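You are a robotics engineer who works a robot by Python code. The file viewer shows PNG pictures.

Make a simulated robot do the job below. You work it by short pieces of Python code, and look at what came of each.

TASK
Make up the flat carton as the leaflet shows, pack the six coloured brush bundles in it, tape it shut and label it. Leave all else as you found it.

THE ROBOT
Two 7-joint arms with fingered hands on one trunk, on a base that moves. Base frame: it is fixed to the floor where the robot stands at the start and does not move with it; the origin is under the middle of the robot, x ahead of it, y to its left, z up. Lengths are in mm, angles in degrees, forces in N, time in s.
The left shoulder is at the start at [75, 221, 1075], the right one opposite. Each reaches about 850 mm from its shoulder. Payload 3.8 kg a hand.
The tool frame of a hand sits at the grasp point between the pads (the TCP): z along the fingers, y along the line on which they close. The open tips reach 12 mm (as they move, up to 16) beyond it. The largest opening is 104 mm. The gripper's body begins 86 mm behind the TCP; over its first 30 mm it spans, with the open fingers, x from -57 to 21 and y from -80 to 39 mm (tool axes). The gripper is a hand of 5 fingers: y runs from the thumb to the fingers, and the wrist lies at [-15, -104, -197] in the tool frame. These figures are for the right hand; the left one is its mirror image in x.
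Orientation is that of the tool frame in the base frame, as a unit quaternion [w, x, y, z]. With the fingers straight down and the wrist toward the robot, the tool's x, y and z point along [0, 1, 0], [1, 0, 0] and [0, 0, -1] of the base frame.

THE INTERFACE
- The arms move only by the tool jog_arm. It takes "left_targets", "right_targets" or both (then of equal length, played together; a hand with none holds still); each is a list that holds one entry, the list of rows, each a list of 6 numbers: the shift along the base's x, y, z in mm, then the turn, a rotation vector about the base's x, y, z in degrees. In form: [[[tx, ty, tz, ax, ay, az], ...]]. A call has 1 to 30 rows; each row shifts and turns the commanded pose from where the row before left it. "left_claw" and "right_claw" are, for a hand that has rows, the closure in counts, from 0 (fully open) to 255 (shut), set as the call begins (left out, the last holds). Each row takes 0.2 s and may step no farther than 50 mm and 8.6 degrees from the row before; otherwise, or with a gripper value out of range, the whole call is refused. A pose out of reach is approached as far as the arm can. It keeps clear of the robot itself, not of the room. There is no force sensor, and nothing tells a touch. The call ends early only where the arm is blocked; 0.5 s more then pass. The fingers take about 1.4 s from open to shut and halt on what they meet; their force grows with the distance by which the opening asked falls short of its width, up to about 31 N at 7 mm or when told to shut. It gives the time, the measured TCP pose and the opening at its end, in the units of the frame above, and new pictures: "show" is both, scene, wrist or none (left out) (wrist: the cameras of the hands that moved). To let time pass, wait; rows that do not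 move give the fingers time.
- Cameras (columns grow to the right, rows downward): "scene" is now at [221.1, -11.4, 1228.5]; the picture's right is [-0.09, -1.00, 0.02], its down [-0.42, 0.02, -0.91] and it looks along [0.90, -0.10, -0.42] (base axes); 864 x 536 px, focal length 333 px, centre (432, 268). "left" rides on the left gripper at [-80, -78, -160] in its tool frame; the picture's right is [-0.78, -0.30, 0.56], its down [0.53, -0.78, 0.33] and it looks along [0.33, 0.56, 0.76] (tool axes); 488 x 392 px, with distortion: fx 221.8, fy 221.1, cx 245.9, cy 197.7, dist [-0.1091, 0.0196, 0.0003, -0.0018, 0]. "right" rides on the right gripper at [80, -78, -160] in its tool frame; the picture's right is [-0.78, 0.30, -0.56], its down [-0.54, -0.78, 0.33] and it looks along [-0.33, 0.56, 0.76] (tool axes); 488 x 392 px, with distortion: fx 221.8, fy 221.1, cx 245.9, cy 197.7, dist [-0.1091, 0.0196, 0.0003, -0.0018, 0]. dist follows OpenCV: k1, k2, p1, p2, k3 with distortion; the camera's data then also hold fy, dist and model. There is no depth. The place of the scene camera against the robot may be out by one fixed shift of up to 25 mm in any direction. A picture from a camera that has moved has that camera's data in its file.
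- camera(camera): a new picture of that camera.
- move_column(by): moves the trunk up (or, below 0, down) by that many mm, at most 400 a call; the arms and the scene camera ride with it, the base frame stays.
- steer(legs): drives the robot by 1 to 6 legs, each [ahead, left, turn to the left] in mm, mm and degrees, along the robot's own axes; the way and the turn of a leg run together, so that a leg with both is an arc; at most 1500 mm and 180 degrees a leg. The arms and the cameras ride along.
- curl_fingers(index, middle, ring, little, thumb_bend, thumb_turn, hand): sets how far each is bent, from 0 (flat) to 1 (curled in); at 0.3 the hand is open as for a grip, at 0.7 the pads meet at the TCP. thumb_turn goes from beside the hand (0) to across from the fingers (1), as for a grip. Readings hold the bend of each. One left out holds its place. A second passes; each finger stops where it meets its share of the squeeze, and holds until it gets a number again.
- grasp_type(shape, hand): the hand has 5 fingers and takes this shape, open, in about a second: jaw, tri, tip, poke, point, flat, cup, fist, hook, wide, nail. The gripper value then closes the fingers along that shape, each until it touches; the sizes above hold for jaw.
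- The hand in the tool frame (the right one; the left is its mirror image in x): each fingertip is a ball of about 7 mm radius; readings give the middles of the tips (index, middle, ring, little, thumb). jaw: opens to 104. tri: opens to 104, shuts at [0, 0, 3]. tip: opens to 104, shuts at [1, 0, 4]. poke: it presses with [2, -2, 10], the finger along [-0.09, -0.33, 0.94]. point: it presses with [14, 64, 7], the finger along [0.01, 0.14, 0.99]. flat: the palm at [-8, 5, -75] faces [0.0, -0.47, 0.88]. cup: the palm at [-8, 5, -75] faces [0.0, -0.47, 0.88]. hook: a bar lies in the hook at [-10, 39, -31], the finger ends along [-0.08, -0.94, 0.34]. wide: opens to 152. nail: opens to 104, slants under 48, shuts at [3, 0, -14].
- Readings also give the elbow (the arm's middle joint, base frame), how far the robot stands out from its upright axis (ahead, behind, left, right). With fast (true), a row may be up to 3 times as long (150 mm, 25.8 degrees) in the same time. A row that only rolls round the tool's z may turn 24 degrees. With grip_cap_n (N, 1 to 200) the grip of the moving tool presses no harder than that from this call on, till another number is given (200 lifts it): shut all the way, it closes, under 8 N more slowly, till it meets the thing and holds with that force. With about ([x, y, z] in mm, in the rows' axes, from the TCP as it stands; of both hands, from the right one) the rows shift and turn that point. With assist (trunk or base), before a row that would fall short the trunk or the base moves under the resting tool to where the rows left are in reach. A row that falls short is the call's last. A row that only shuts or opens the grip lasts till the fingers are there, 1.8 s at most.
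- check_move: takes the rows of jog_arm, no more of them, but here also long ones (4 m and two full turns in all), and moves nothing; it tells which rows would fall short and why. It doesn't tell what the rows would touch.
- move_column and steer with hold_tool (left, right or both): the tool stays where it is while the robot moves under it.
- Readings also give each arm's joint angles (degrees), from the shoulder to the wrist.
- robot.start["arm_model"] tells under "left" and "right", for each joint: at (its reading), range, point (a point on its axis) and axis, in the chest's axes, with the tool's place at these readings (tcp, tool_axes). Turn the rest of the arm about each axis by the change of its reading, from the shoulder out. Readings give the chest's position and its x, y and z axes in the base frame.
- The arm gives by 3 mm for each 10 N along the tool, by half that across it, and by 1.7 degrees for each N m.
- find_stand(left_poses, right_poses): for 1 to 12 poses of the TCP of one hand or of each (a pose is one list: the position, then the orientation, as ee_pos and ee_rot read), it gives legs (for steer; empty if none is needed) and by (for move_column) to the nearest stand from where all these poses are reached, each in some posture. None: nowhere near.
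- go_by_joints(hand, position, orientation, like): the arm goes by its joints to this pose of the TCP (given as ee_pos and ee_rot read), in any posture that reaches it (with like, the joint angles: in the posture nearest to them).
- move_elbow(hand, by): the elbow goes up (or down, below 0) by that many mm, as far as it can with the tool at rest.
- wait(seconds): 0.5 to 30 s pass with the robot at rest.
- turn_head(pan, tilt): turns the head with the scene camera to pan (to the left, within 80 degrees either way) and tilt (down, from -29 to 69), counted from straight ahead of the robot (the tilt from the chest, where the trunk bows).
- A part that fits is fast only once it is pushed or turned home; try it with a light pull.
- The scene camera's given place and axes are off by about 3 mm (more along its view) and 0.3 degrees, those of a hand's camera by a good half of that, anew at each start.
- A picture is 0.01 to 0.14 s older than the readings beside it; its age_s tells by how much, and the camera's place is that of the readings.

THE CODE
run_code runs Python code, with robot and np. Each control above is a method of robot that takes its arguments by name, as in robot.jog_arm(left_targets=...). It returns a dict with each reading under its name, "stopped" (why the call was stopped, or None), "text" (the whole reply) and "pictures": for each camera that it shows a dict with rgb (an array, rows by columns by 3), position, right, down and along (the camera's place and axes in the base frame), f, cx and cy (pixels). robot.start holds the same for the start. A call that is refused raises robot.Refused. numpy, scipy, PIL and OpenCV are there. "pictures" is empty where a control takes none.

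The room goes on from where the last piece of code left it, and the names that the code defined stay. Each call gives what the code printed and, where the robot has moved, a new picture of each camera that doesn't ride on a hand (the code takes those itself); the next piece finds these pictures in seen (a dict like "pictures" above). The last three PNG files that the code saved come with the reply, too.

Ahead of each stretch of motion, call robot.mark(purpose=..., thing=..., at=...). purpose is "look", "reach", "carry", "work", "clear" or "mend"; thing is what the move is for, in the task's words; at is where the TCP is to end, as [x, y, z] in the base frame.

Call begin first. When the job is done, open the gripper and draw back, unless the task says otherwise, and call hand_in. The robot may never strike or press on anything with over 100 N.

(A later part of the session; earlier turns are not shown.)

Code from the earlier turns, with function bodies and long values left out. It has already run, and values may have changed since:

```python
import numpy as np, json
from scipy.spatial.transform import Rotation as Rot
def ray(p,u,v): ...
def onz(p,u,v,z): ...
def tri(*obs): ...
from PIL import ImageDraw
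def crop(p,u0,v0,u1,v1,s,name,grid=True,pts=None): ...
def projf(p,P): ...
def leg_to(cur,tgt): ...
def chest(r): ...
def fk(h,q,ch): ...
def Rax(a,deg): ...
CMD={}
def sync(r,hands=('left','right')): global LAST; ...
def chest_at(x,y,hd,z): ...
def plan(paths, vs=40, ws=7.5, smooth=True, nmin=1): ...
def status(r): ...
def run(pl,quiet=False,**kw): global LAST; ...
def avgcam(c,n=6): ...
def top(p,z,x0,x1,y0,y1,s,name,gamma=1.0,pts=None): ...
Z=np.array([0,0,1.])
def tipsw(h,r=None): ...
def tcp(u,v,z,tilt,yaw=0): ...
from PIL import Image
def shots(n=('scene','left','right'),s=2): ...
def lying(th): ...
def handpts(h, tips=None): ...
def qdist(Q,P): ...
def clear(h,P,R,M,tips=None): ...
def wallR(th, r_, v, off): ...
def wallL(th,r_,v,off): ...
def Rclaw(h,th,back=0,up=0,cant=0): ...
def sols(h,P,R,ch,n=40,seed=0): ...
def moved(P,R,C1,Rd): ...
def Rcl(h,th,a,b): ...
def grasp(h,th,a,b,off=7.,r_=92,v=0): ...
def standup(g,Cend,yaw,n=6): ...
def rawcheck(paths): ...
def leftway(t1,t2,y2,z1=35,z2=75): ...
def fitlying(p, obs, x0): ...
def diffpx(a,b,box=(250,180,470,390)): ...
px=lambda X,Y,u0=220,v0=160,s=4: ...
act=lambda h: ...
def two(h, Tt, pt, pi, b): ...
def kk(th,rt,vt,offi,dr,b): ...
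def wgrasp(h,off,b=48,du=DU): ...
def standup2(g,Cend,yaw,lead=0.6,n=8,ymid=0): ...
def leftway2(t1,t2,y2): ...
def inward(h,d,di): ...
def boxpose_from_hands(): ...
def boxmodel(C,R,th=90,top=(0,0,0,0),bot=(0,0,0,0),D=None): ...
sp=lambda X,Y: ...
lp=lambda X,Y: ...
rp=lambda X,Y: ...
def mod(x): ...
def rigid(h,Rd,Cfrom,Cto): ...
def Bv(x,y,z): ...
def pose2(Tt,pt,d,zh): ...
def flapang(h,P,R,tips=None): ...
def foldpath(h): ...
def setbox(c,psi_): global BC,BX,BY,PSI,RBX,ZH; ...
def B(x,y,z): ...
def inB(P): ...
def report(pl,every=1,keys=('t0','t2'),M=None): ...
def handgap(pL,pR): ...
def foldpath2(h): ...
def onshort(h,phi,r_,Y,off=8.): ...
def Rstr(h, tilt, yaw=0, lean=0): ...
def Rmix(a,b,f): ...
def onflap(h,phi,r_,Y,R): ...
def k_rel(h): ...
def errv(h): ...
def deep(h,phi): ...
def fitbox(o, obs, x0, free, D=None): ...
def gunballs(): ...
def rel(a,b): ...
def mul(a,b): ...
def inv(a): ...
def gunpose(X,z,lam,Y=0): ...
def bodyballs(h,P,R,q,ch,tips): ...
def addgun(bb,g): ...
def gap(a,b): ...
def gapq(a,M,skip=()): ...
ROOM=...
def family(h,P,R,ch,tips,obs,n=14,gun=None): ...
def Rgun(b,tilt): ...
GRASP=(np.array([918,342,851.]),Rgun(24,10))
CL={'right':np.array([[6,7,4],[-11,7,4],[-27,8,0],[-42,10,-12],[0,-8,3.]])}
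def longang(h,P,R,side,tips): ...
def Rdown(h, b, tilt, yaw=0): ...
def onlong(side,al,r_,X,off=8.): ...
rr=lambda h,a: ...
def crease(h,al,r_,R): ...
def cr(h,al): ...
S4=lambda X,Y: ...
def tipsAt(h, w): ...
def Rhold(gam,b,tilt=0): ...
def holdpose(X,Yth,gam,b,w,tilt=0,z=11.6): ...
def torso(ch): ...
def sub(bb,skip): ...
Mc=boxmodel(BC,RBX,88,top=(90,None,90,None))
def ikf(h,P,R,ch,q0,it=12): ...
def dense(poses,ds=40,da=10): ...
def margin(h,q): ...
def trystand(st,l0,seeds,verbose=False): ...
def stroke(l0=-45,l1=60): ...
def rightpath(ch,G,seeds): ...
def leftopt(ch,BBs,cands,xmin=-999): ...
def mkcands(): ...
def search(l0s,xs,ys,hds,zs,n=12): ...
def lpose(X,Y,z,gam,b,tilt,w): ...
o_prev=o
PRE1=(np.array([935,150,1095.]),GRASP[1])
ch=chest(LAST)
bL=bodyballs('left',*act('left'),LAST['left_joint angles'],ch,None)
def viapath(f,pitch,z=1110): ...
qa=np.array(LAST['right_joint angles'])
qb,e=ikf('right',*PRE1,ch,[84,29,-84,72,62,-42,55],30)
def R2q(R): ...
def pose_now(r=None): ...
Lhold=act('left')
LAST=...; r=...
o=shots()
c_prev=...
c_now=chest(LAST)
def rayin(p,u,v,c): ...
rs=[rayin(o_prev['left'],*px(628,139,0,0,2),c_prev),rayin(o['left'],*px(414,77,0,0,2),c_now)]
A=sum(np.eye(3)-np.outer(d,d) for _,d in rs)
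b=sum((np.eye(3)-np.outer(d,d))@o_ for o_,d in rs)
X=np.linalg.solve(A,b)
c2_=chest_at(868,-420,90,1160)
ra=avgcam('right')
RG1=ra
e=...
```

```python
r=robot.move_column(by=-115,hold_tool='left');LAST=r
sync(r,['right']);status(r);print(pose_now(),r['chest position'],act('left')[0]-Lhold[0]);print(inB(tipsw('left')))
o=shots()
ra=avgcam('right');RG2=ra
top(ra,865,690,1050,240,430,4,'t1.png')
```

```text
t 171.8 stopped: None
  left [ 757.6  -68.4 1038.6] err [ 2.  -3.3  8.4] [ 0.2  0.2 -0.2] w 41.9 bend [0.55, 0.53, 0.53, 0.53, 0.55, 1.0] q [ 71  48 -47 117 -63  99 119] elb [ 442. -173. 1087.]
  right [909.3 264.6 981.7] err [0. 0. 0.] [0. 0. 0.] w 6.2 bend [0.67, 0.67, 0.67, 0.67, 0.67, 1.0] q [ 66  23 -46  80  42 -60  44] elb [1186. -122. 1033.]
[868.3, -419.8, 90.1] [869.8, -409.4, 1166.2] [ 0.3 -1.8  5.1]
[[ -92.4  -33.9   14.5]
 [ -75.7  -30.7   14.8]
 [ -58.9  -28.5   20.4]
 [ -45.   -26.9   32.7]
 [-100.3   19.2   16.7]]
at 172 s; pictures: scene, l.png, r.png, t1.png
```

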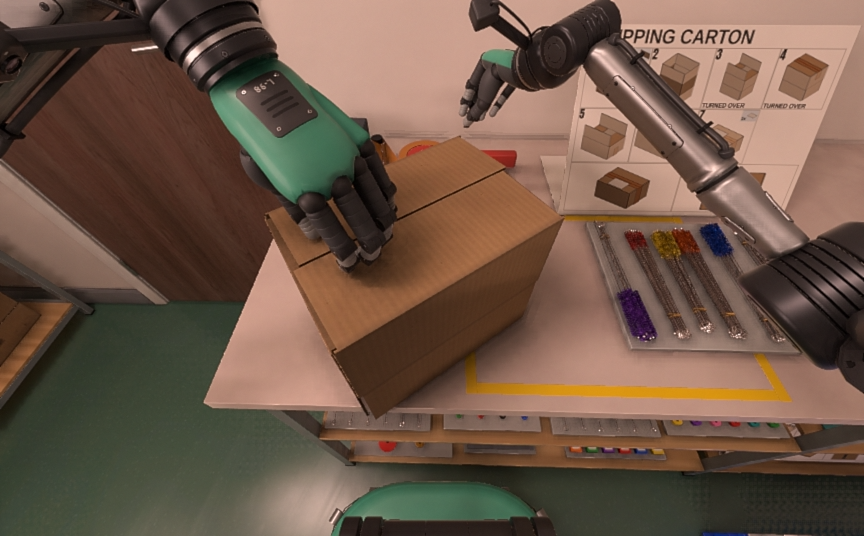

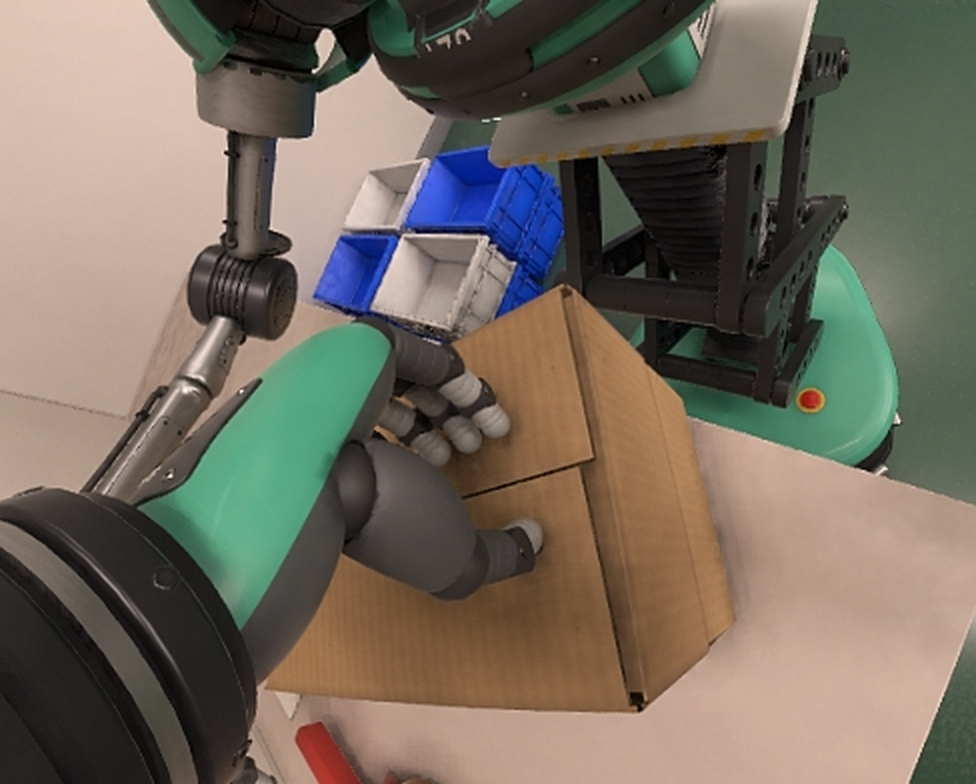

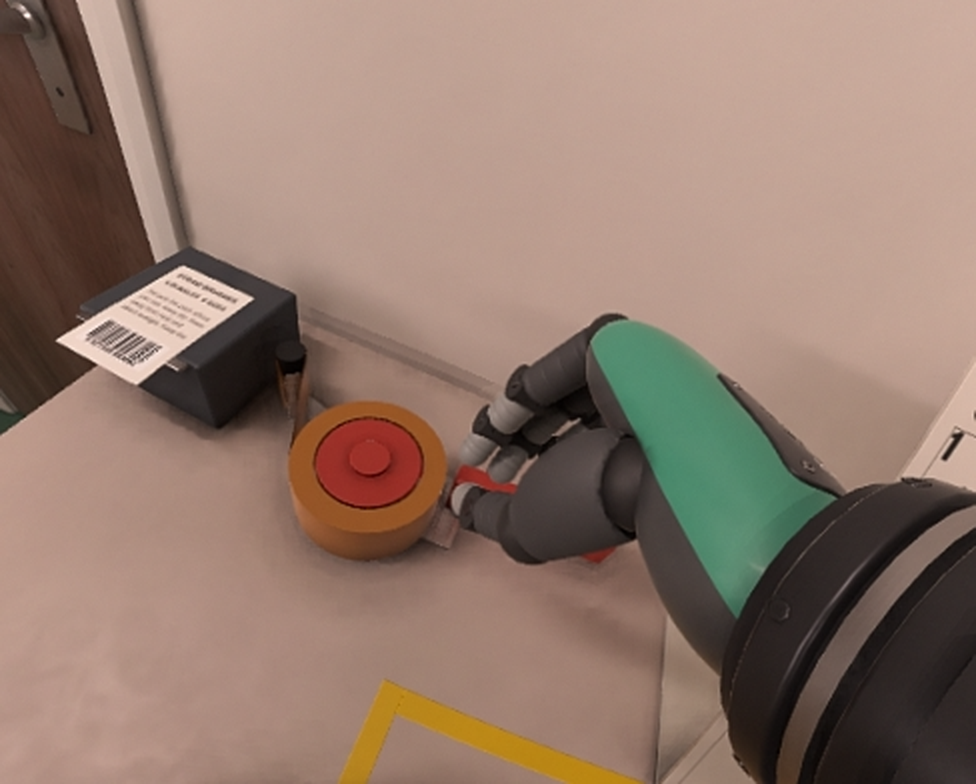

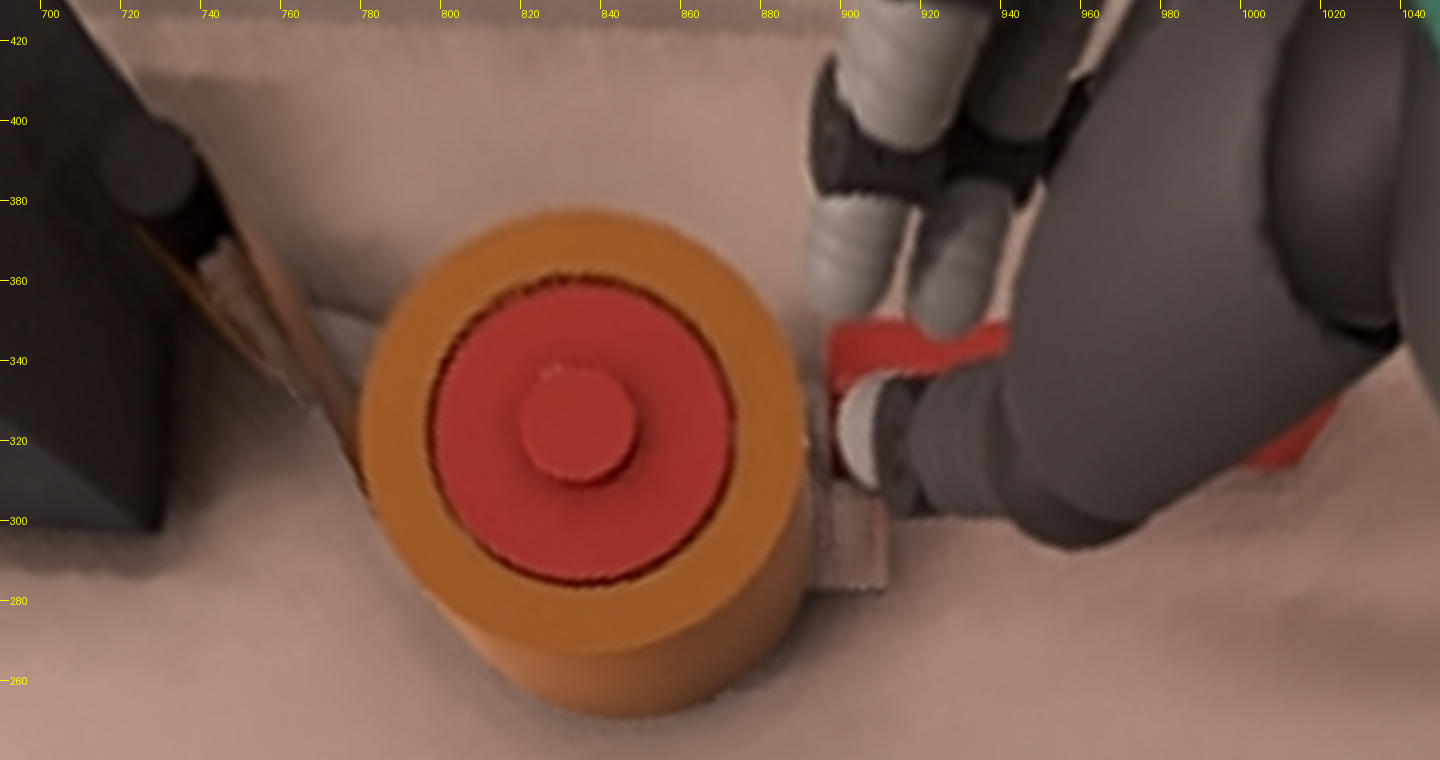

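```python
GRASP=(np.array([920.,339.5,850.]),Rax(Z,-1.3)*Rgun(24,10));G0=(np.array([733,378.5,851.]),Rax(Z,-1.3));TG=rel(G0,GRASP)
zt=GRASP[1].apply([0,0,1])
path=[(GRASP[0]+[6,-22,75],GRASP[1]),(GRASP[0]+[3,-3,32],GRASP[1])]
print(rawcheck({'right':path+[GRASP]}))
ch=chest(LAST);q=np.array(LAST['right_joint angles'])
for P,R in dense([CMD['right']]+path+[GRASP],30):
    q,e=ikf('right',P,R,ch,q,40);bb=bodyballs('right',P,R,q,ch,tipsAt('right',37))
    print(P.round(),q.round(),round(e,1),gapq(bb,{**Mc,**ROOM}))
r=run(plan({'right':path},vs=28),right_claw=110)
print(tipsw('right'))
o=shots()
```

```text
every row is in reach

[909. 265. 982.] [ 65.  23. -46.  81.  42. -60.  45.] 0.0 (57, 'th', 'w1')
[915. 282. 963.] [ 66.  21. -46.  75.  41. -57.  43.] 0.0 (71, 'fore', 'w0')
[920. 300. 944.] [ 66.  19. -47.  69.  42. -53.  41.] 0.0 (68, 'fore', 'w0')
[926. 318. 925.] [ 67.  17. -47.  62.  42. -49.  38.] 0.0 (65, 'fore', 'w0')
[924. 327. 904.] [ 67.  15. -47.  56.  43. -46.  36.] 0.0 (57, 'fore', 'w0')
[923. 336. 882.] [ 68.  12. -48.  48.  44. -41.  32.] 0.0 (48, 'fore', 'w0')
[922. 338. 866.] [ 67.  10. -48.  45.  45. -39.  31.] 0.0 (43, 'fore', 'w0')
[920. 340. 850.] [ 67.   9. -48.  42.  46. -37.  29.] 0.0 (38, 'fore', 'w0')
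t 173.2 stopped: None
  left [ 757.5  -68.3 1038.5] err [ 1.9 -3.2  8.3] [ 0.1  0.2 -0.2] w 41.9 bend [0.55, 0.53, 0.53, 0.53, 0.55, 1.0] q [ 71  48 -47 117 -63  99 119] elb [ 442. -173. 1087.]
  right [923.9 339.7 881.8] err [ 0.9  3.2 -0.2] [-0.3 -0.1  0. ] w 59.8 bend [0.47, 0.47, 0.47, 0.47, 0.46, 1.0] q [ 68  11 -46  47  44 -42  30] elb [1123. -105. 1041.]
[[917.4 376.5 887. ]
 [933.2 375.9 880.3]
 [950.3 377.8 877.1]
 [967.7 378.5 882.3]
 [922.5 303.4 872.7]]
at 173 s; pictures: scene, s.png, l.png, r.png
```

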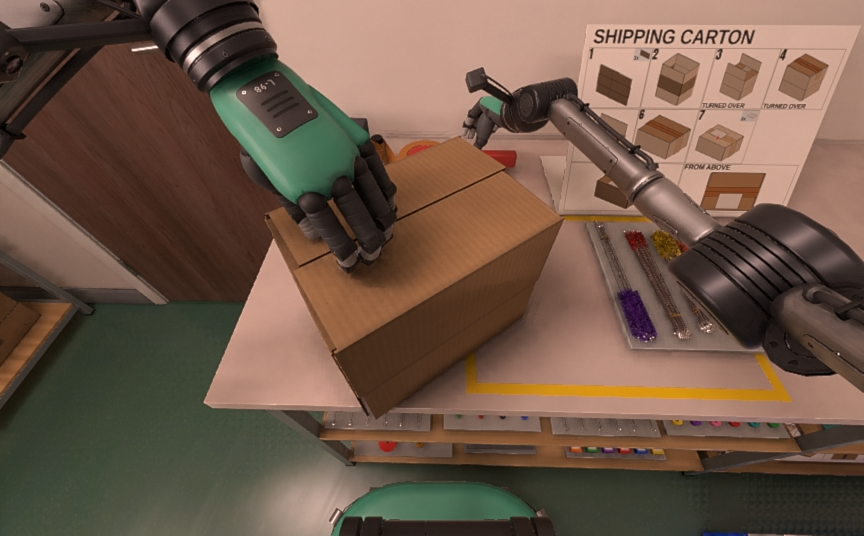

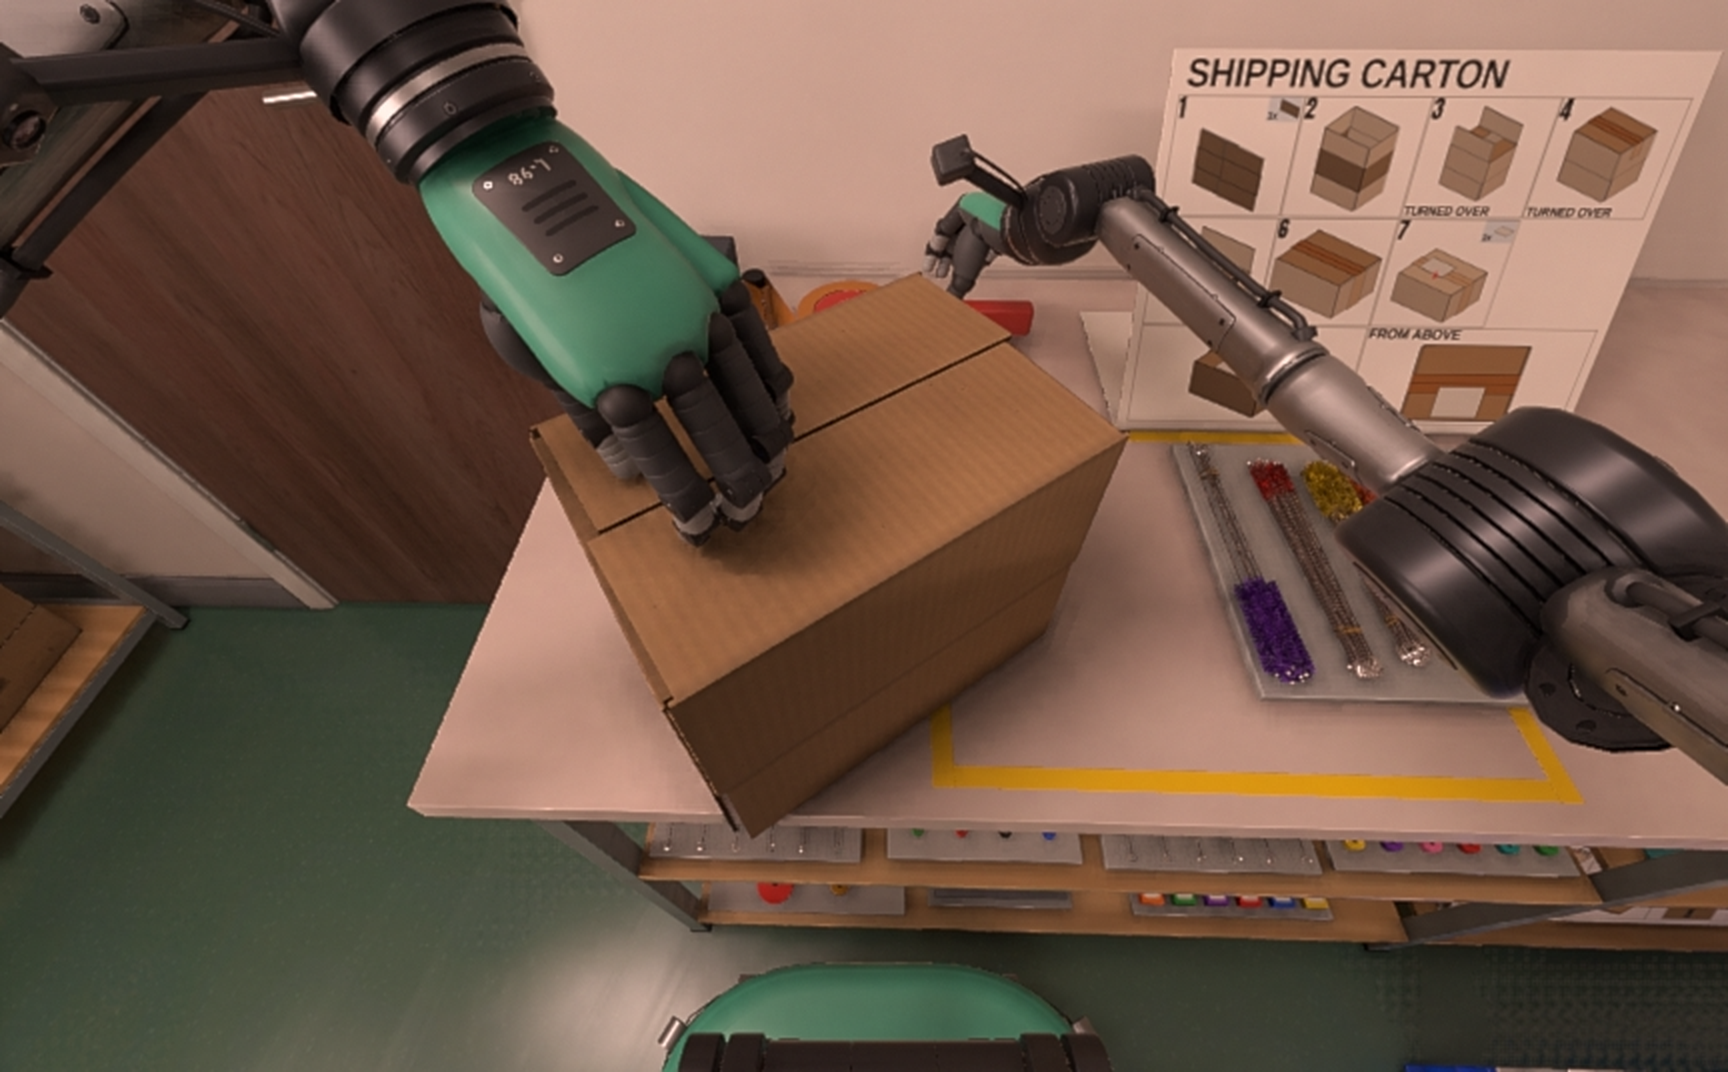

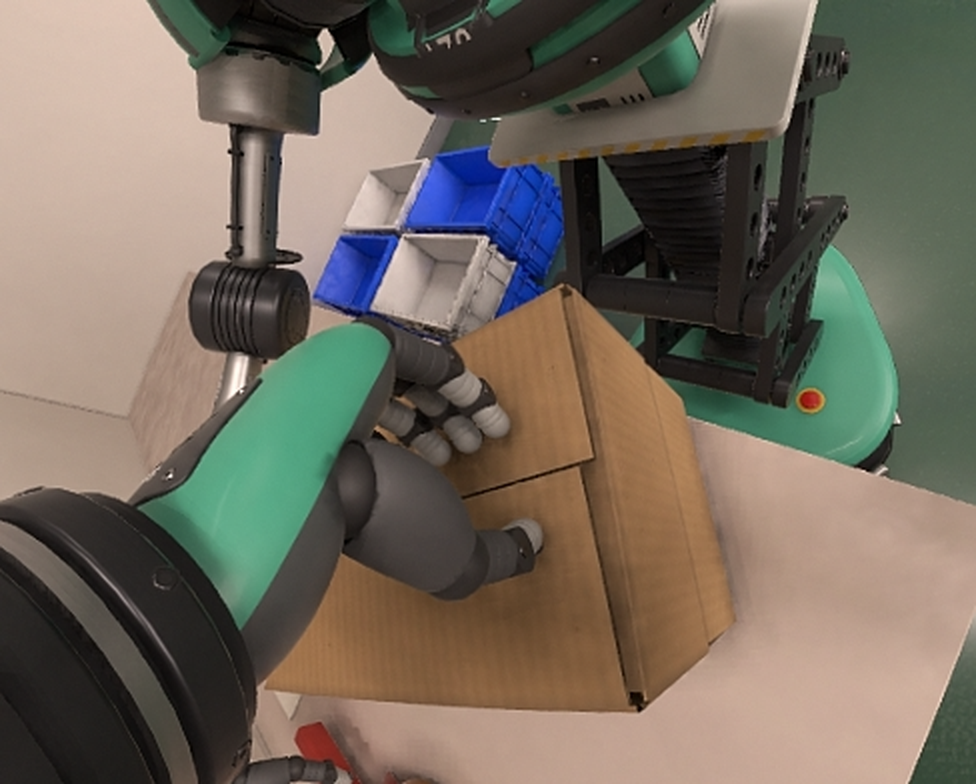

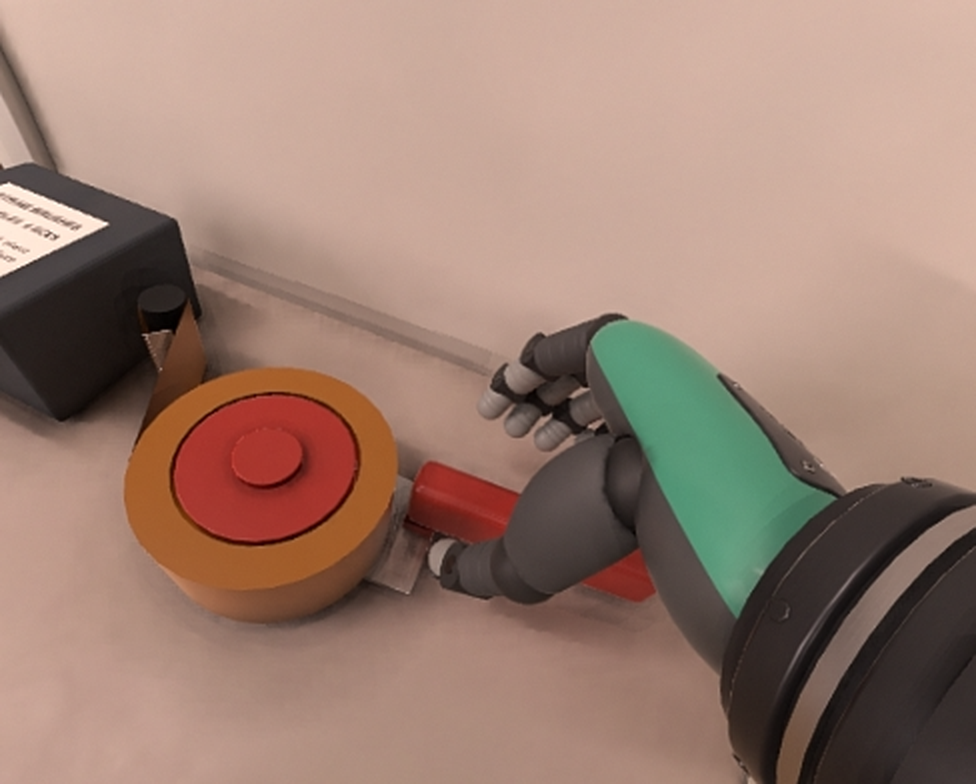

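```python
RG3=avgcam('right');sa=avgcam('scene')
crop(RG3,50,125,270,320,5,'c1.png');crop(sa,570,20,864,215,5,'c2.png',grid=False)
ev=errv('right')
r=run(plan({'right':[(GRASP[0]-ev+[0,0,-.5],GRASP[1])]},vs=14))
r=run({'right':[CMD['right']]*2},right_claw=255,quiet=True)
r=robot.wait(seconds=1.0);LAST=r;status(r);print(tipsw('right'),r['right_fingertips'])
RG4=avgcam('right');crop(RG4,0,100,330,330,4,'c3.png')
```

```text
t 174.2 stopped: None
  left [ 757.6  -68.3 1038.4] err [ 2.  -3.2  8.2] [ 0.1  0.2 -0.2] w 42.1 bend [0.55, 0.53, 0.53, 0.53, 0.55, 1.0] q [ 71  48 -47 117 -63  99 119] elb [ 442. -173. 1087.]
  right [919.3 337.7 848.4] err [ 0.2  1.4 -1.3] [-0.2 -0.1  0.1] w 59.9 bend [0.47, 0.47, 0.47, 0.47, 0.46, 1.0] q [ 66   9 -47  43  44 -37  28] elb [1110. -110. 1027.]
t 177.8 stopped: None
  left [ 757.6  -68.3 1038.3] err [ 2.  -3.2  8.1] [ 0.1  0.2 -0.2] w 42.1 bend [0.55, 0.53, 0.53, 0.53, 0.55, 1.0] q [ 71  48 -47 117 -63  99 119] elb [ 442. -173. 1087.]
  right [920.6 337.3 847.4] err [ 1.5  1.  -2.3] [-0.2 -0.1  0. ] w 12.5 bend [0.64, 0.66, 0.67, 0.69, 0.63, 1.0] q [ 66   9 -47  42  44 -37  29] elb [1110. -110. 1027.]
[[910.1 352.3 850.2]
 [929.6 351.4 842.4]
 [945.4 349.6 839.4]
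 [963.7 347.5 843.8]
 [916.4 320.1 842.4]] [[10.0, 15.0, 4.2], [-10.9, 13.2, 3.2], [-26.5, 11.3, -0.7], [-41.4, 10.4, -12.4], [2.7, -17.9, 3.3]]
at 178 s; pictures: scene, c1.png, c2.png, c3.png
```

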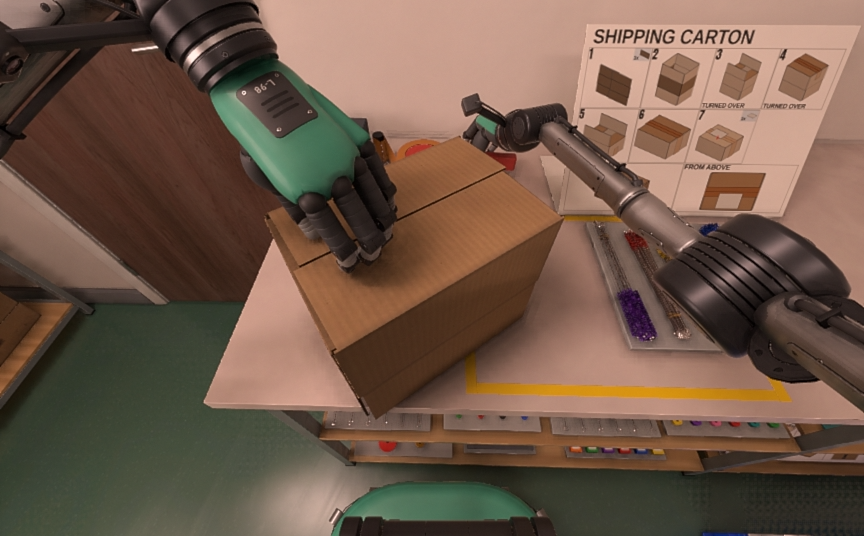

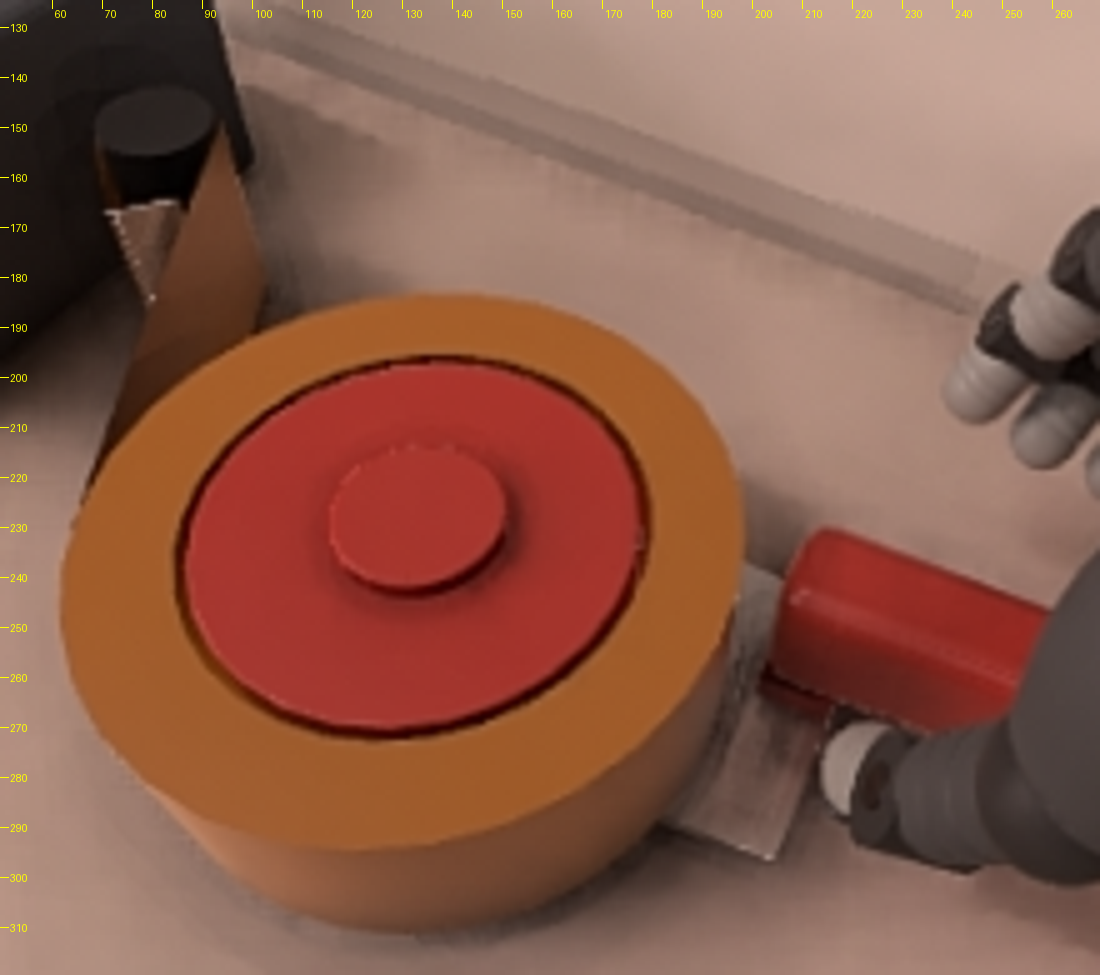

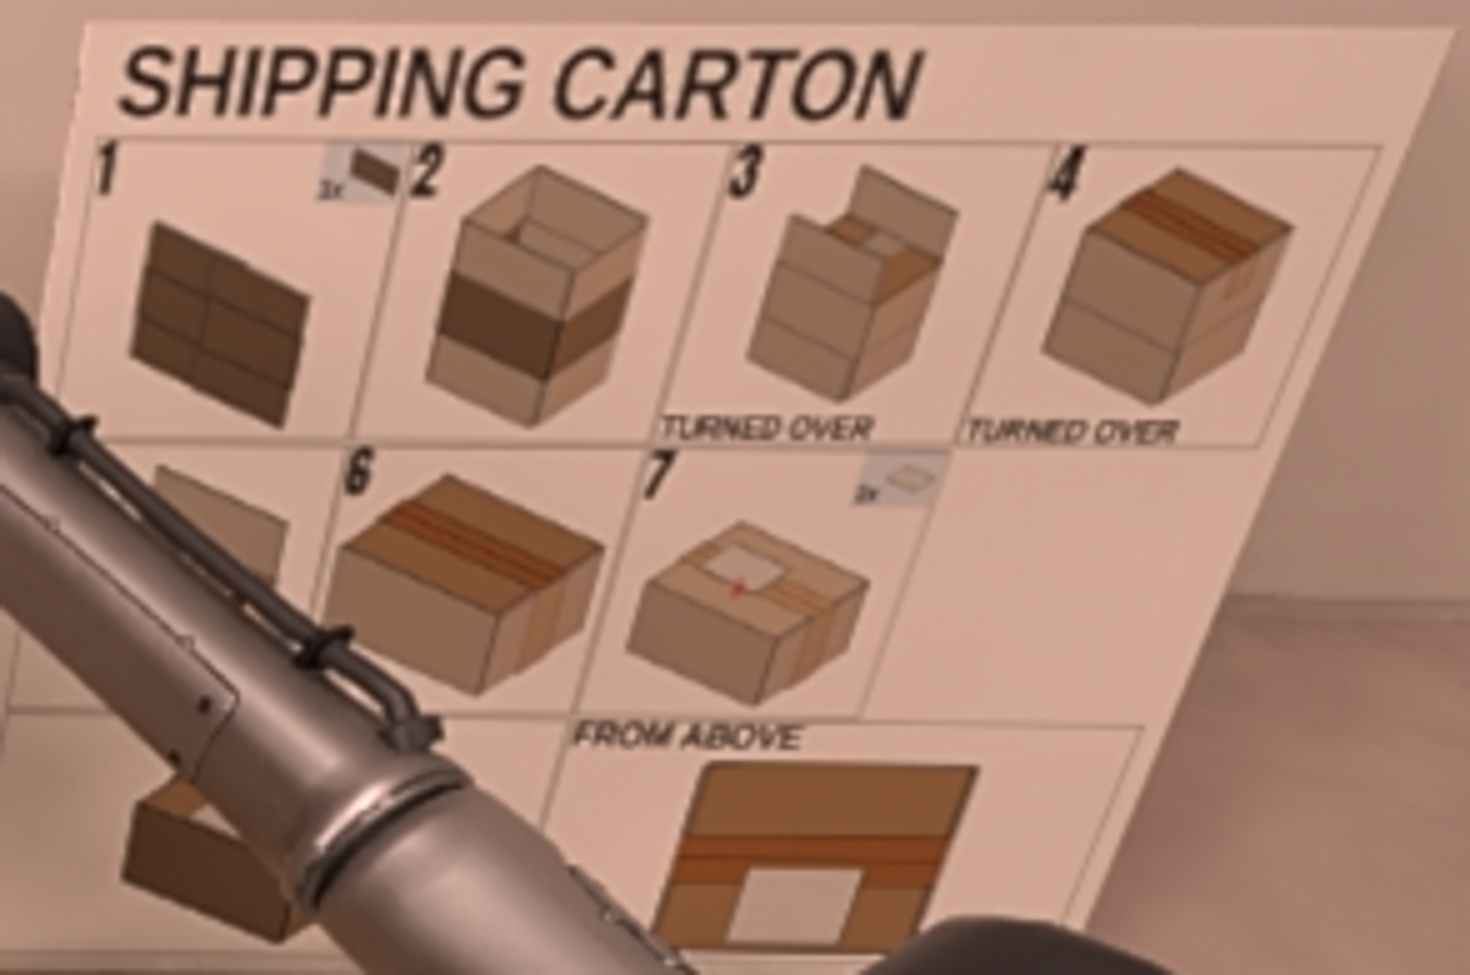

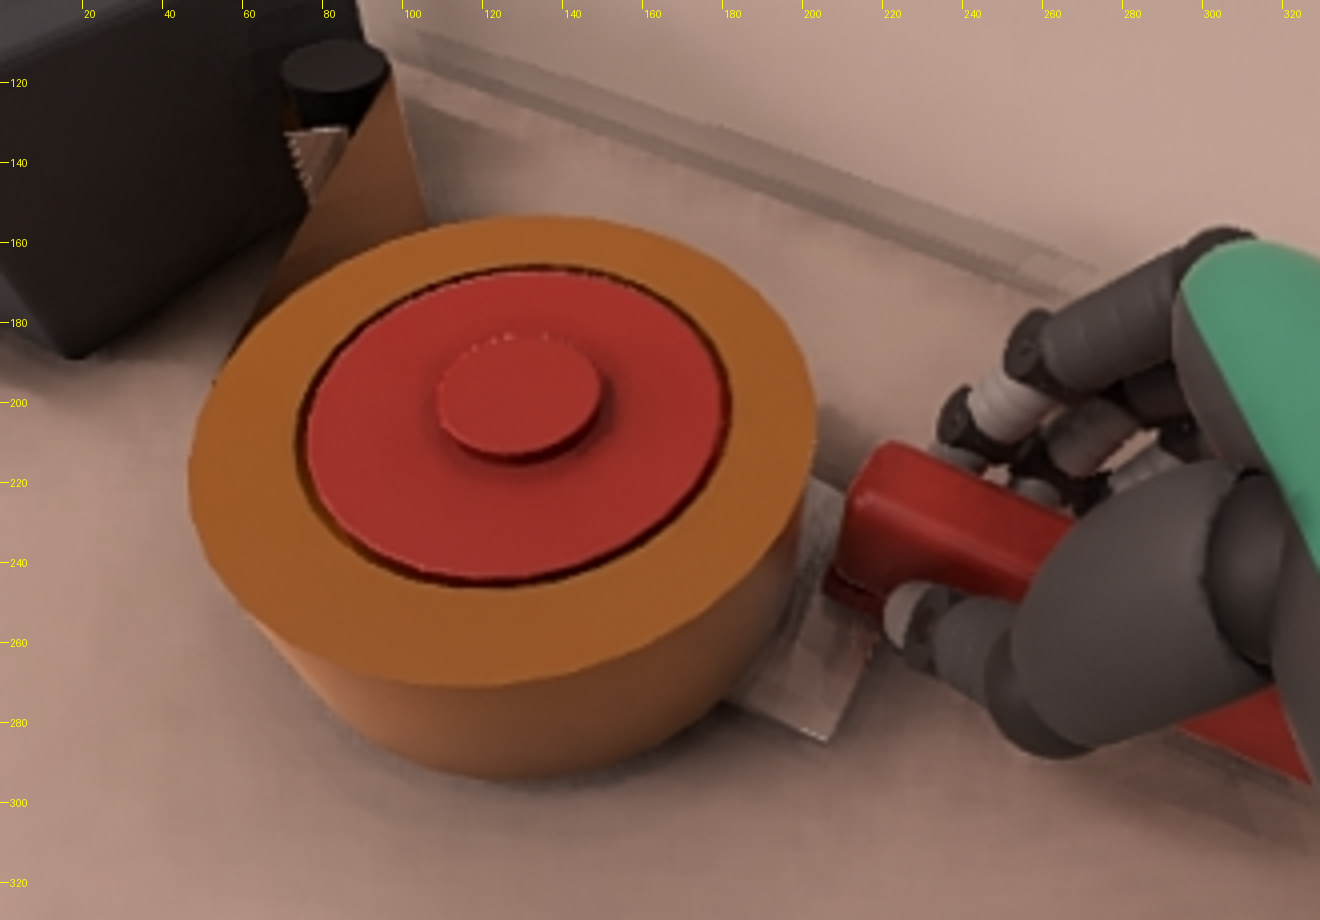

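```python
f1=lambda X,Y:px(X,Y,130,195,7);f3=lambda X,Y:px(X,Y,50,125,5);f4=lambda X,Y:px(X,Y,0,100,4)
F={'roller':(f1(143,151),f3(155,121),f4(334,65)),'hub':(f1(367,478),f3(418,517),f4(519,395)),'plate':(f1(591,714),f3(772,858),f4(826,742)),'blade':(f1(122,232),f3(106,212),f4(286,133)),'hand':(f1(634,482),f3(826,528),f4(889,441))}
for k,(a,b_,c) in F.items():
    X,res_=tri((RG1,*a),(RG3,*b_));print(k,X,res_,'now',onz(RG4,*c,X[2]))
def circ(c,rad,n=40): a=np.linspace(0,2*np.pi,n,endpoint=False);return np.array(c,float)+rad*np.stack([np.cos(a),np.sin(a),0*a],1)
def gunpts():
    return np.vstack([circ([0,0,26],12.5,16),circ([0,0,-26],12.5,16),circ([105,-60.5,24],54.5),circ([105,-60.5,24],38.5),circ([105,-60.5,-24],54.5),circ([105,-60.5,29],14.5,16),[[11,-26.5,z] for z in np.linspace(-24,24,5)]])
def drawpts(p,W,name,box,s,col='cyan'):
    u0,v0,u1,v1=box;im=Image.fromarray(p['rgb']).crop(box).resize((int((u1-u0)*s),int((v1-v0)*s)),Image.BICUBIC);d=ImageDraw.Draw(im)
    for u,v in projf(p,W):
        x=(u+.5-u0)*s;y=(v+.5-v0)*s;d.ellipse([x-1.2,y-1.2,x+1.2,y+1.2],fill=col)
    im.save(name)
W=G0[1].apply(gunpts())+G0[0]
drawpts(RG3,W,'c1.png',(50,125,270,320),5);drawpts(RG4,W,'c3.png',(0,100,330,330),4);drawpts(RG1,W,'c2.png',(130,195,300,315),7)
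```

```text
roller [730.6 381.7 870.4] [0.5, 0.5] now [726.6 397.2 870.4]
hub [833.2 320.8 865.2] [0.3, 0.3] now [827.  326.7 865.2]
plate [910.9 312.2 787.5] [0.1, 0.1] now [905.8 312.  787.5]
blade [739.2 356.8 867.5] [0.3, 0.3] now [734.5 371.  867.5]
hand [898.5 352.1 858.5] [1.1, 1.1] now [897.2 352.9 858.5]
at 178 s; pictures: c1.png, c3.png, c2.png
```

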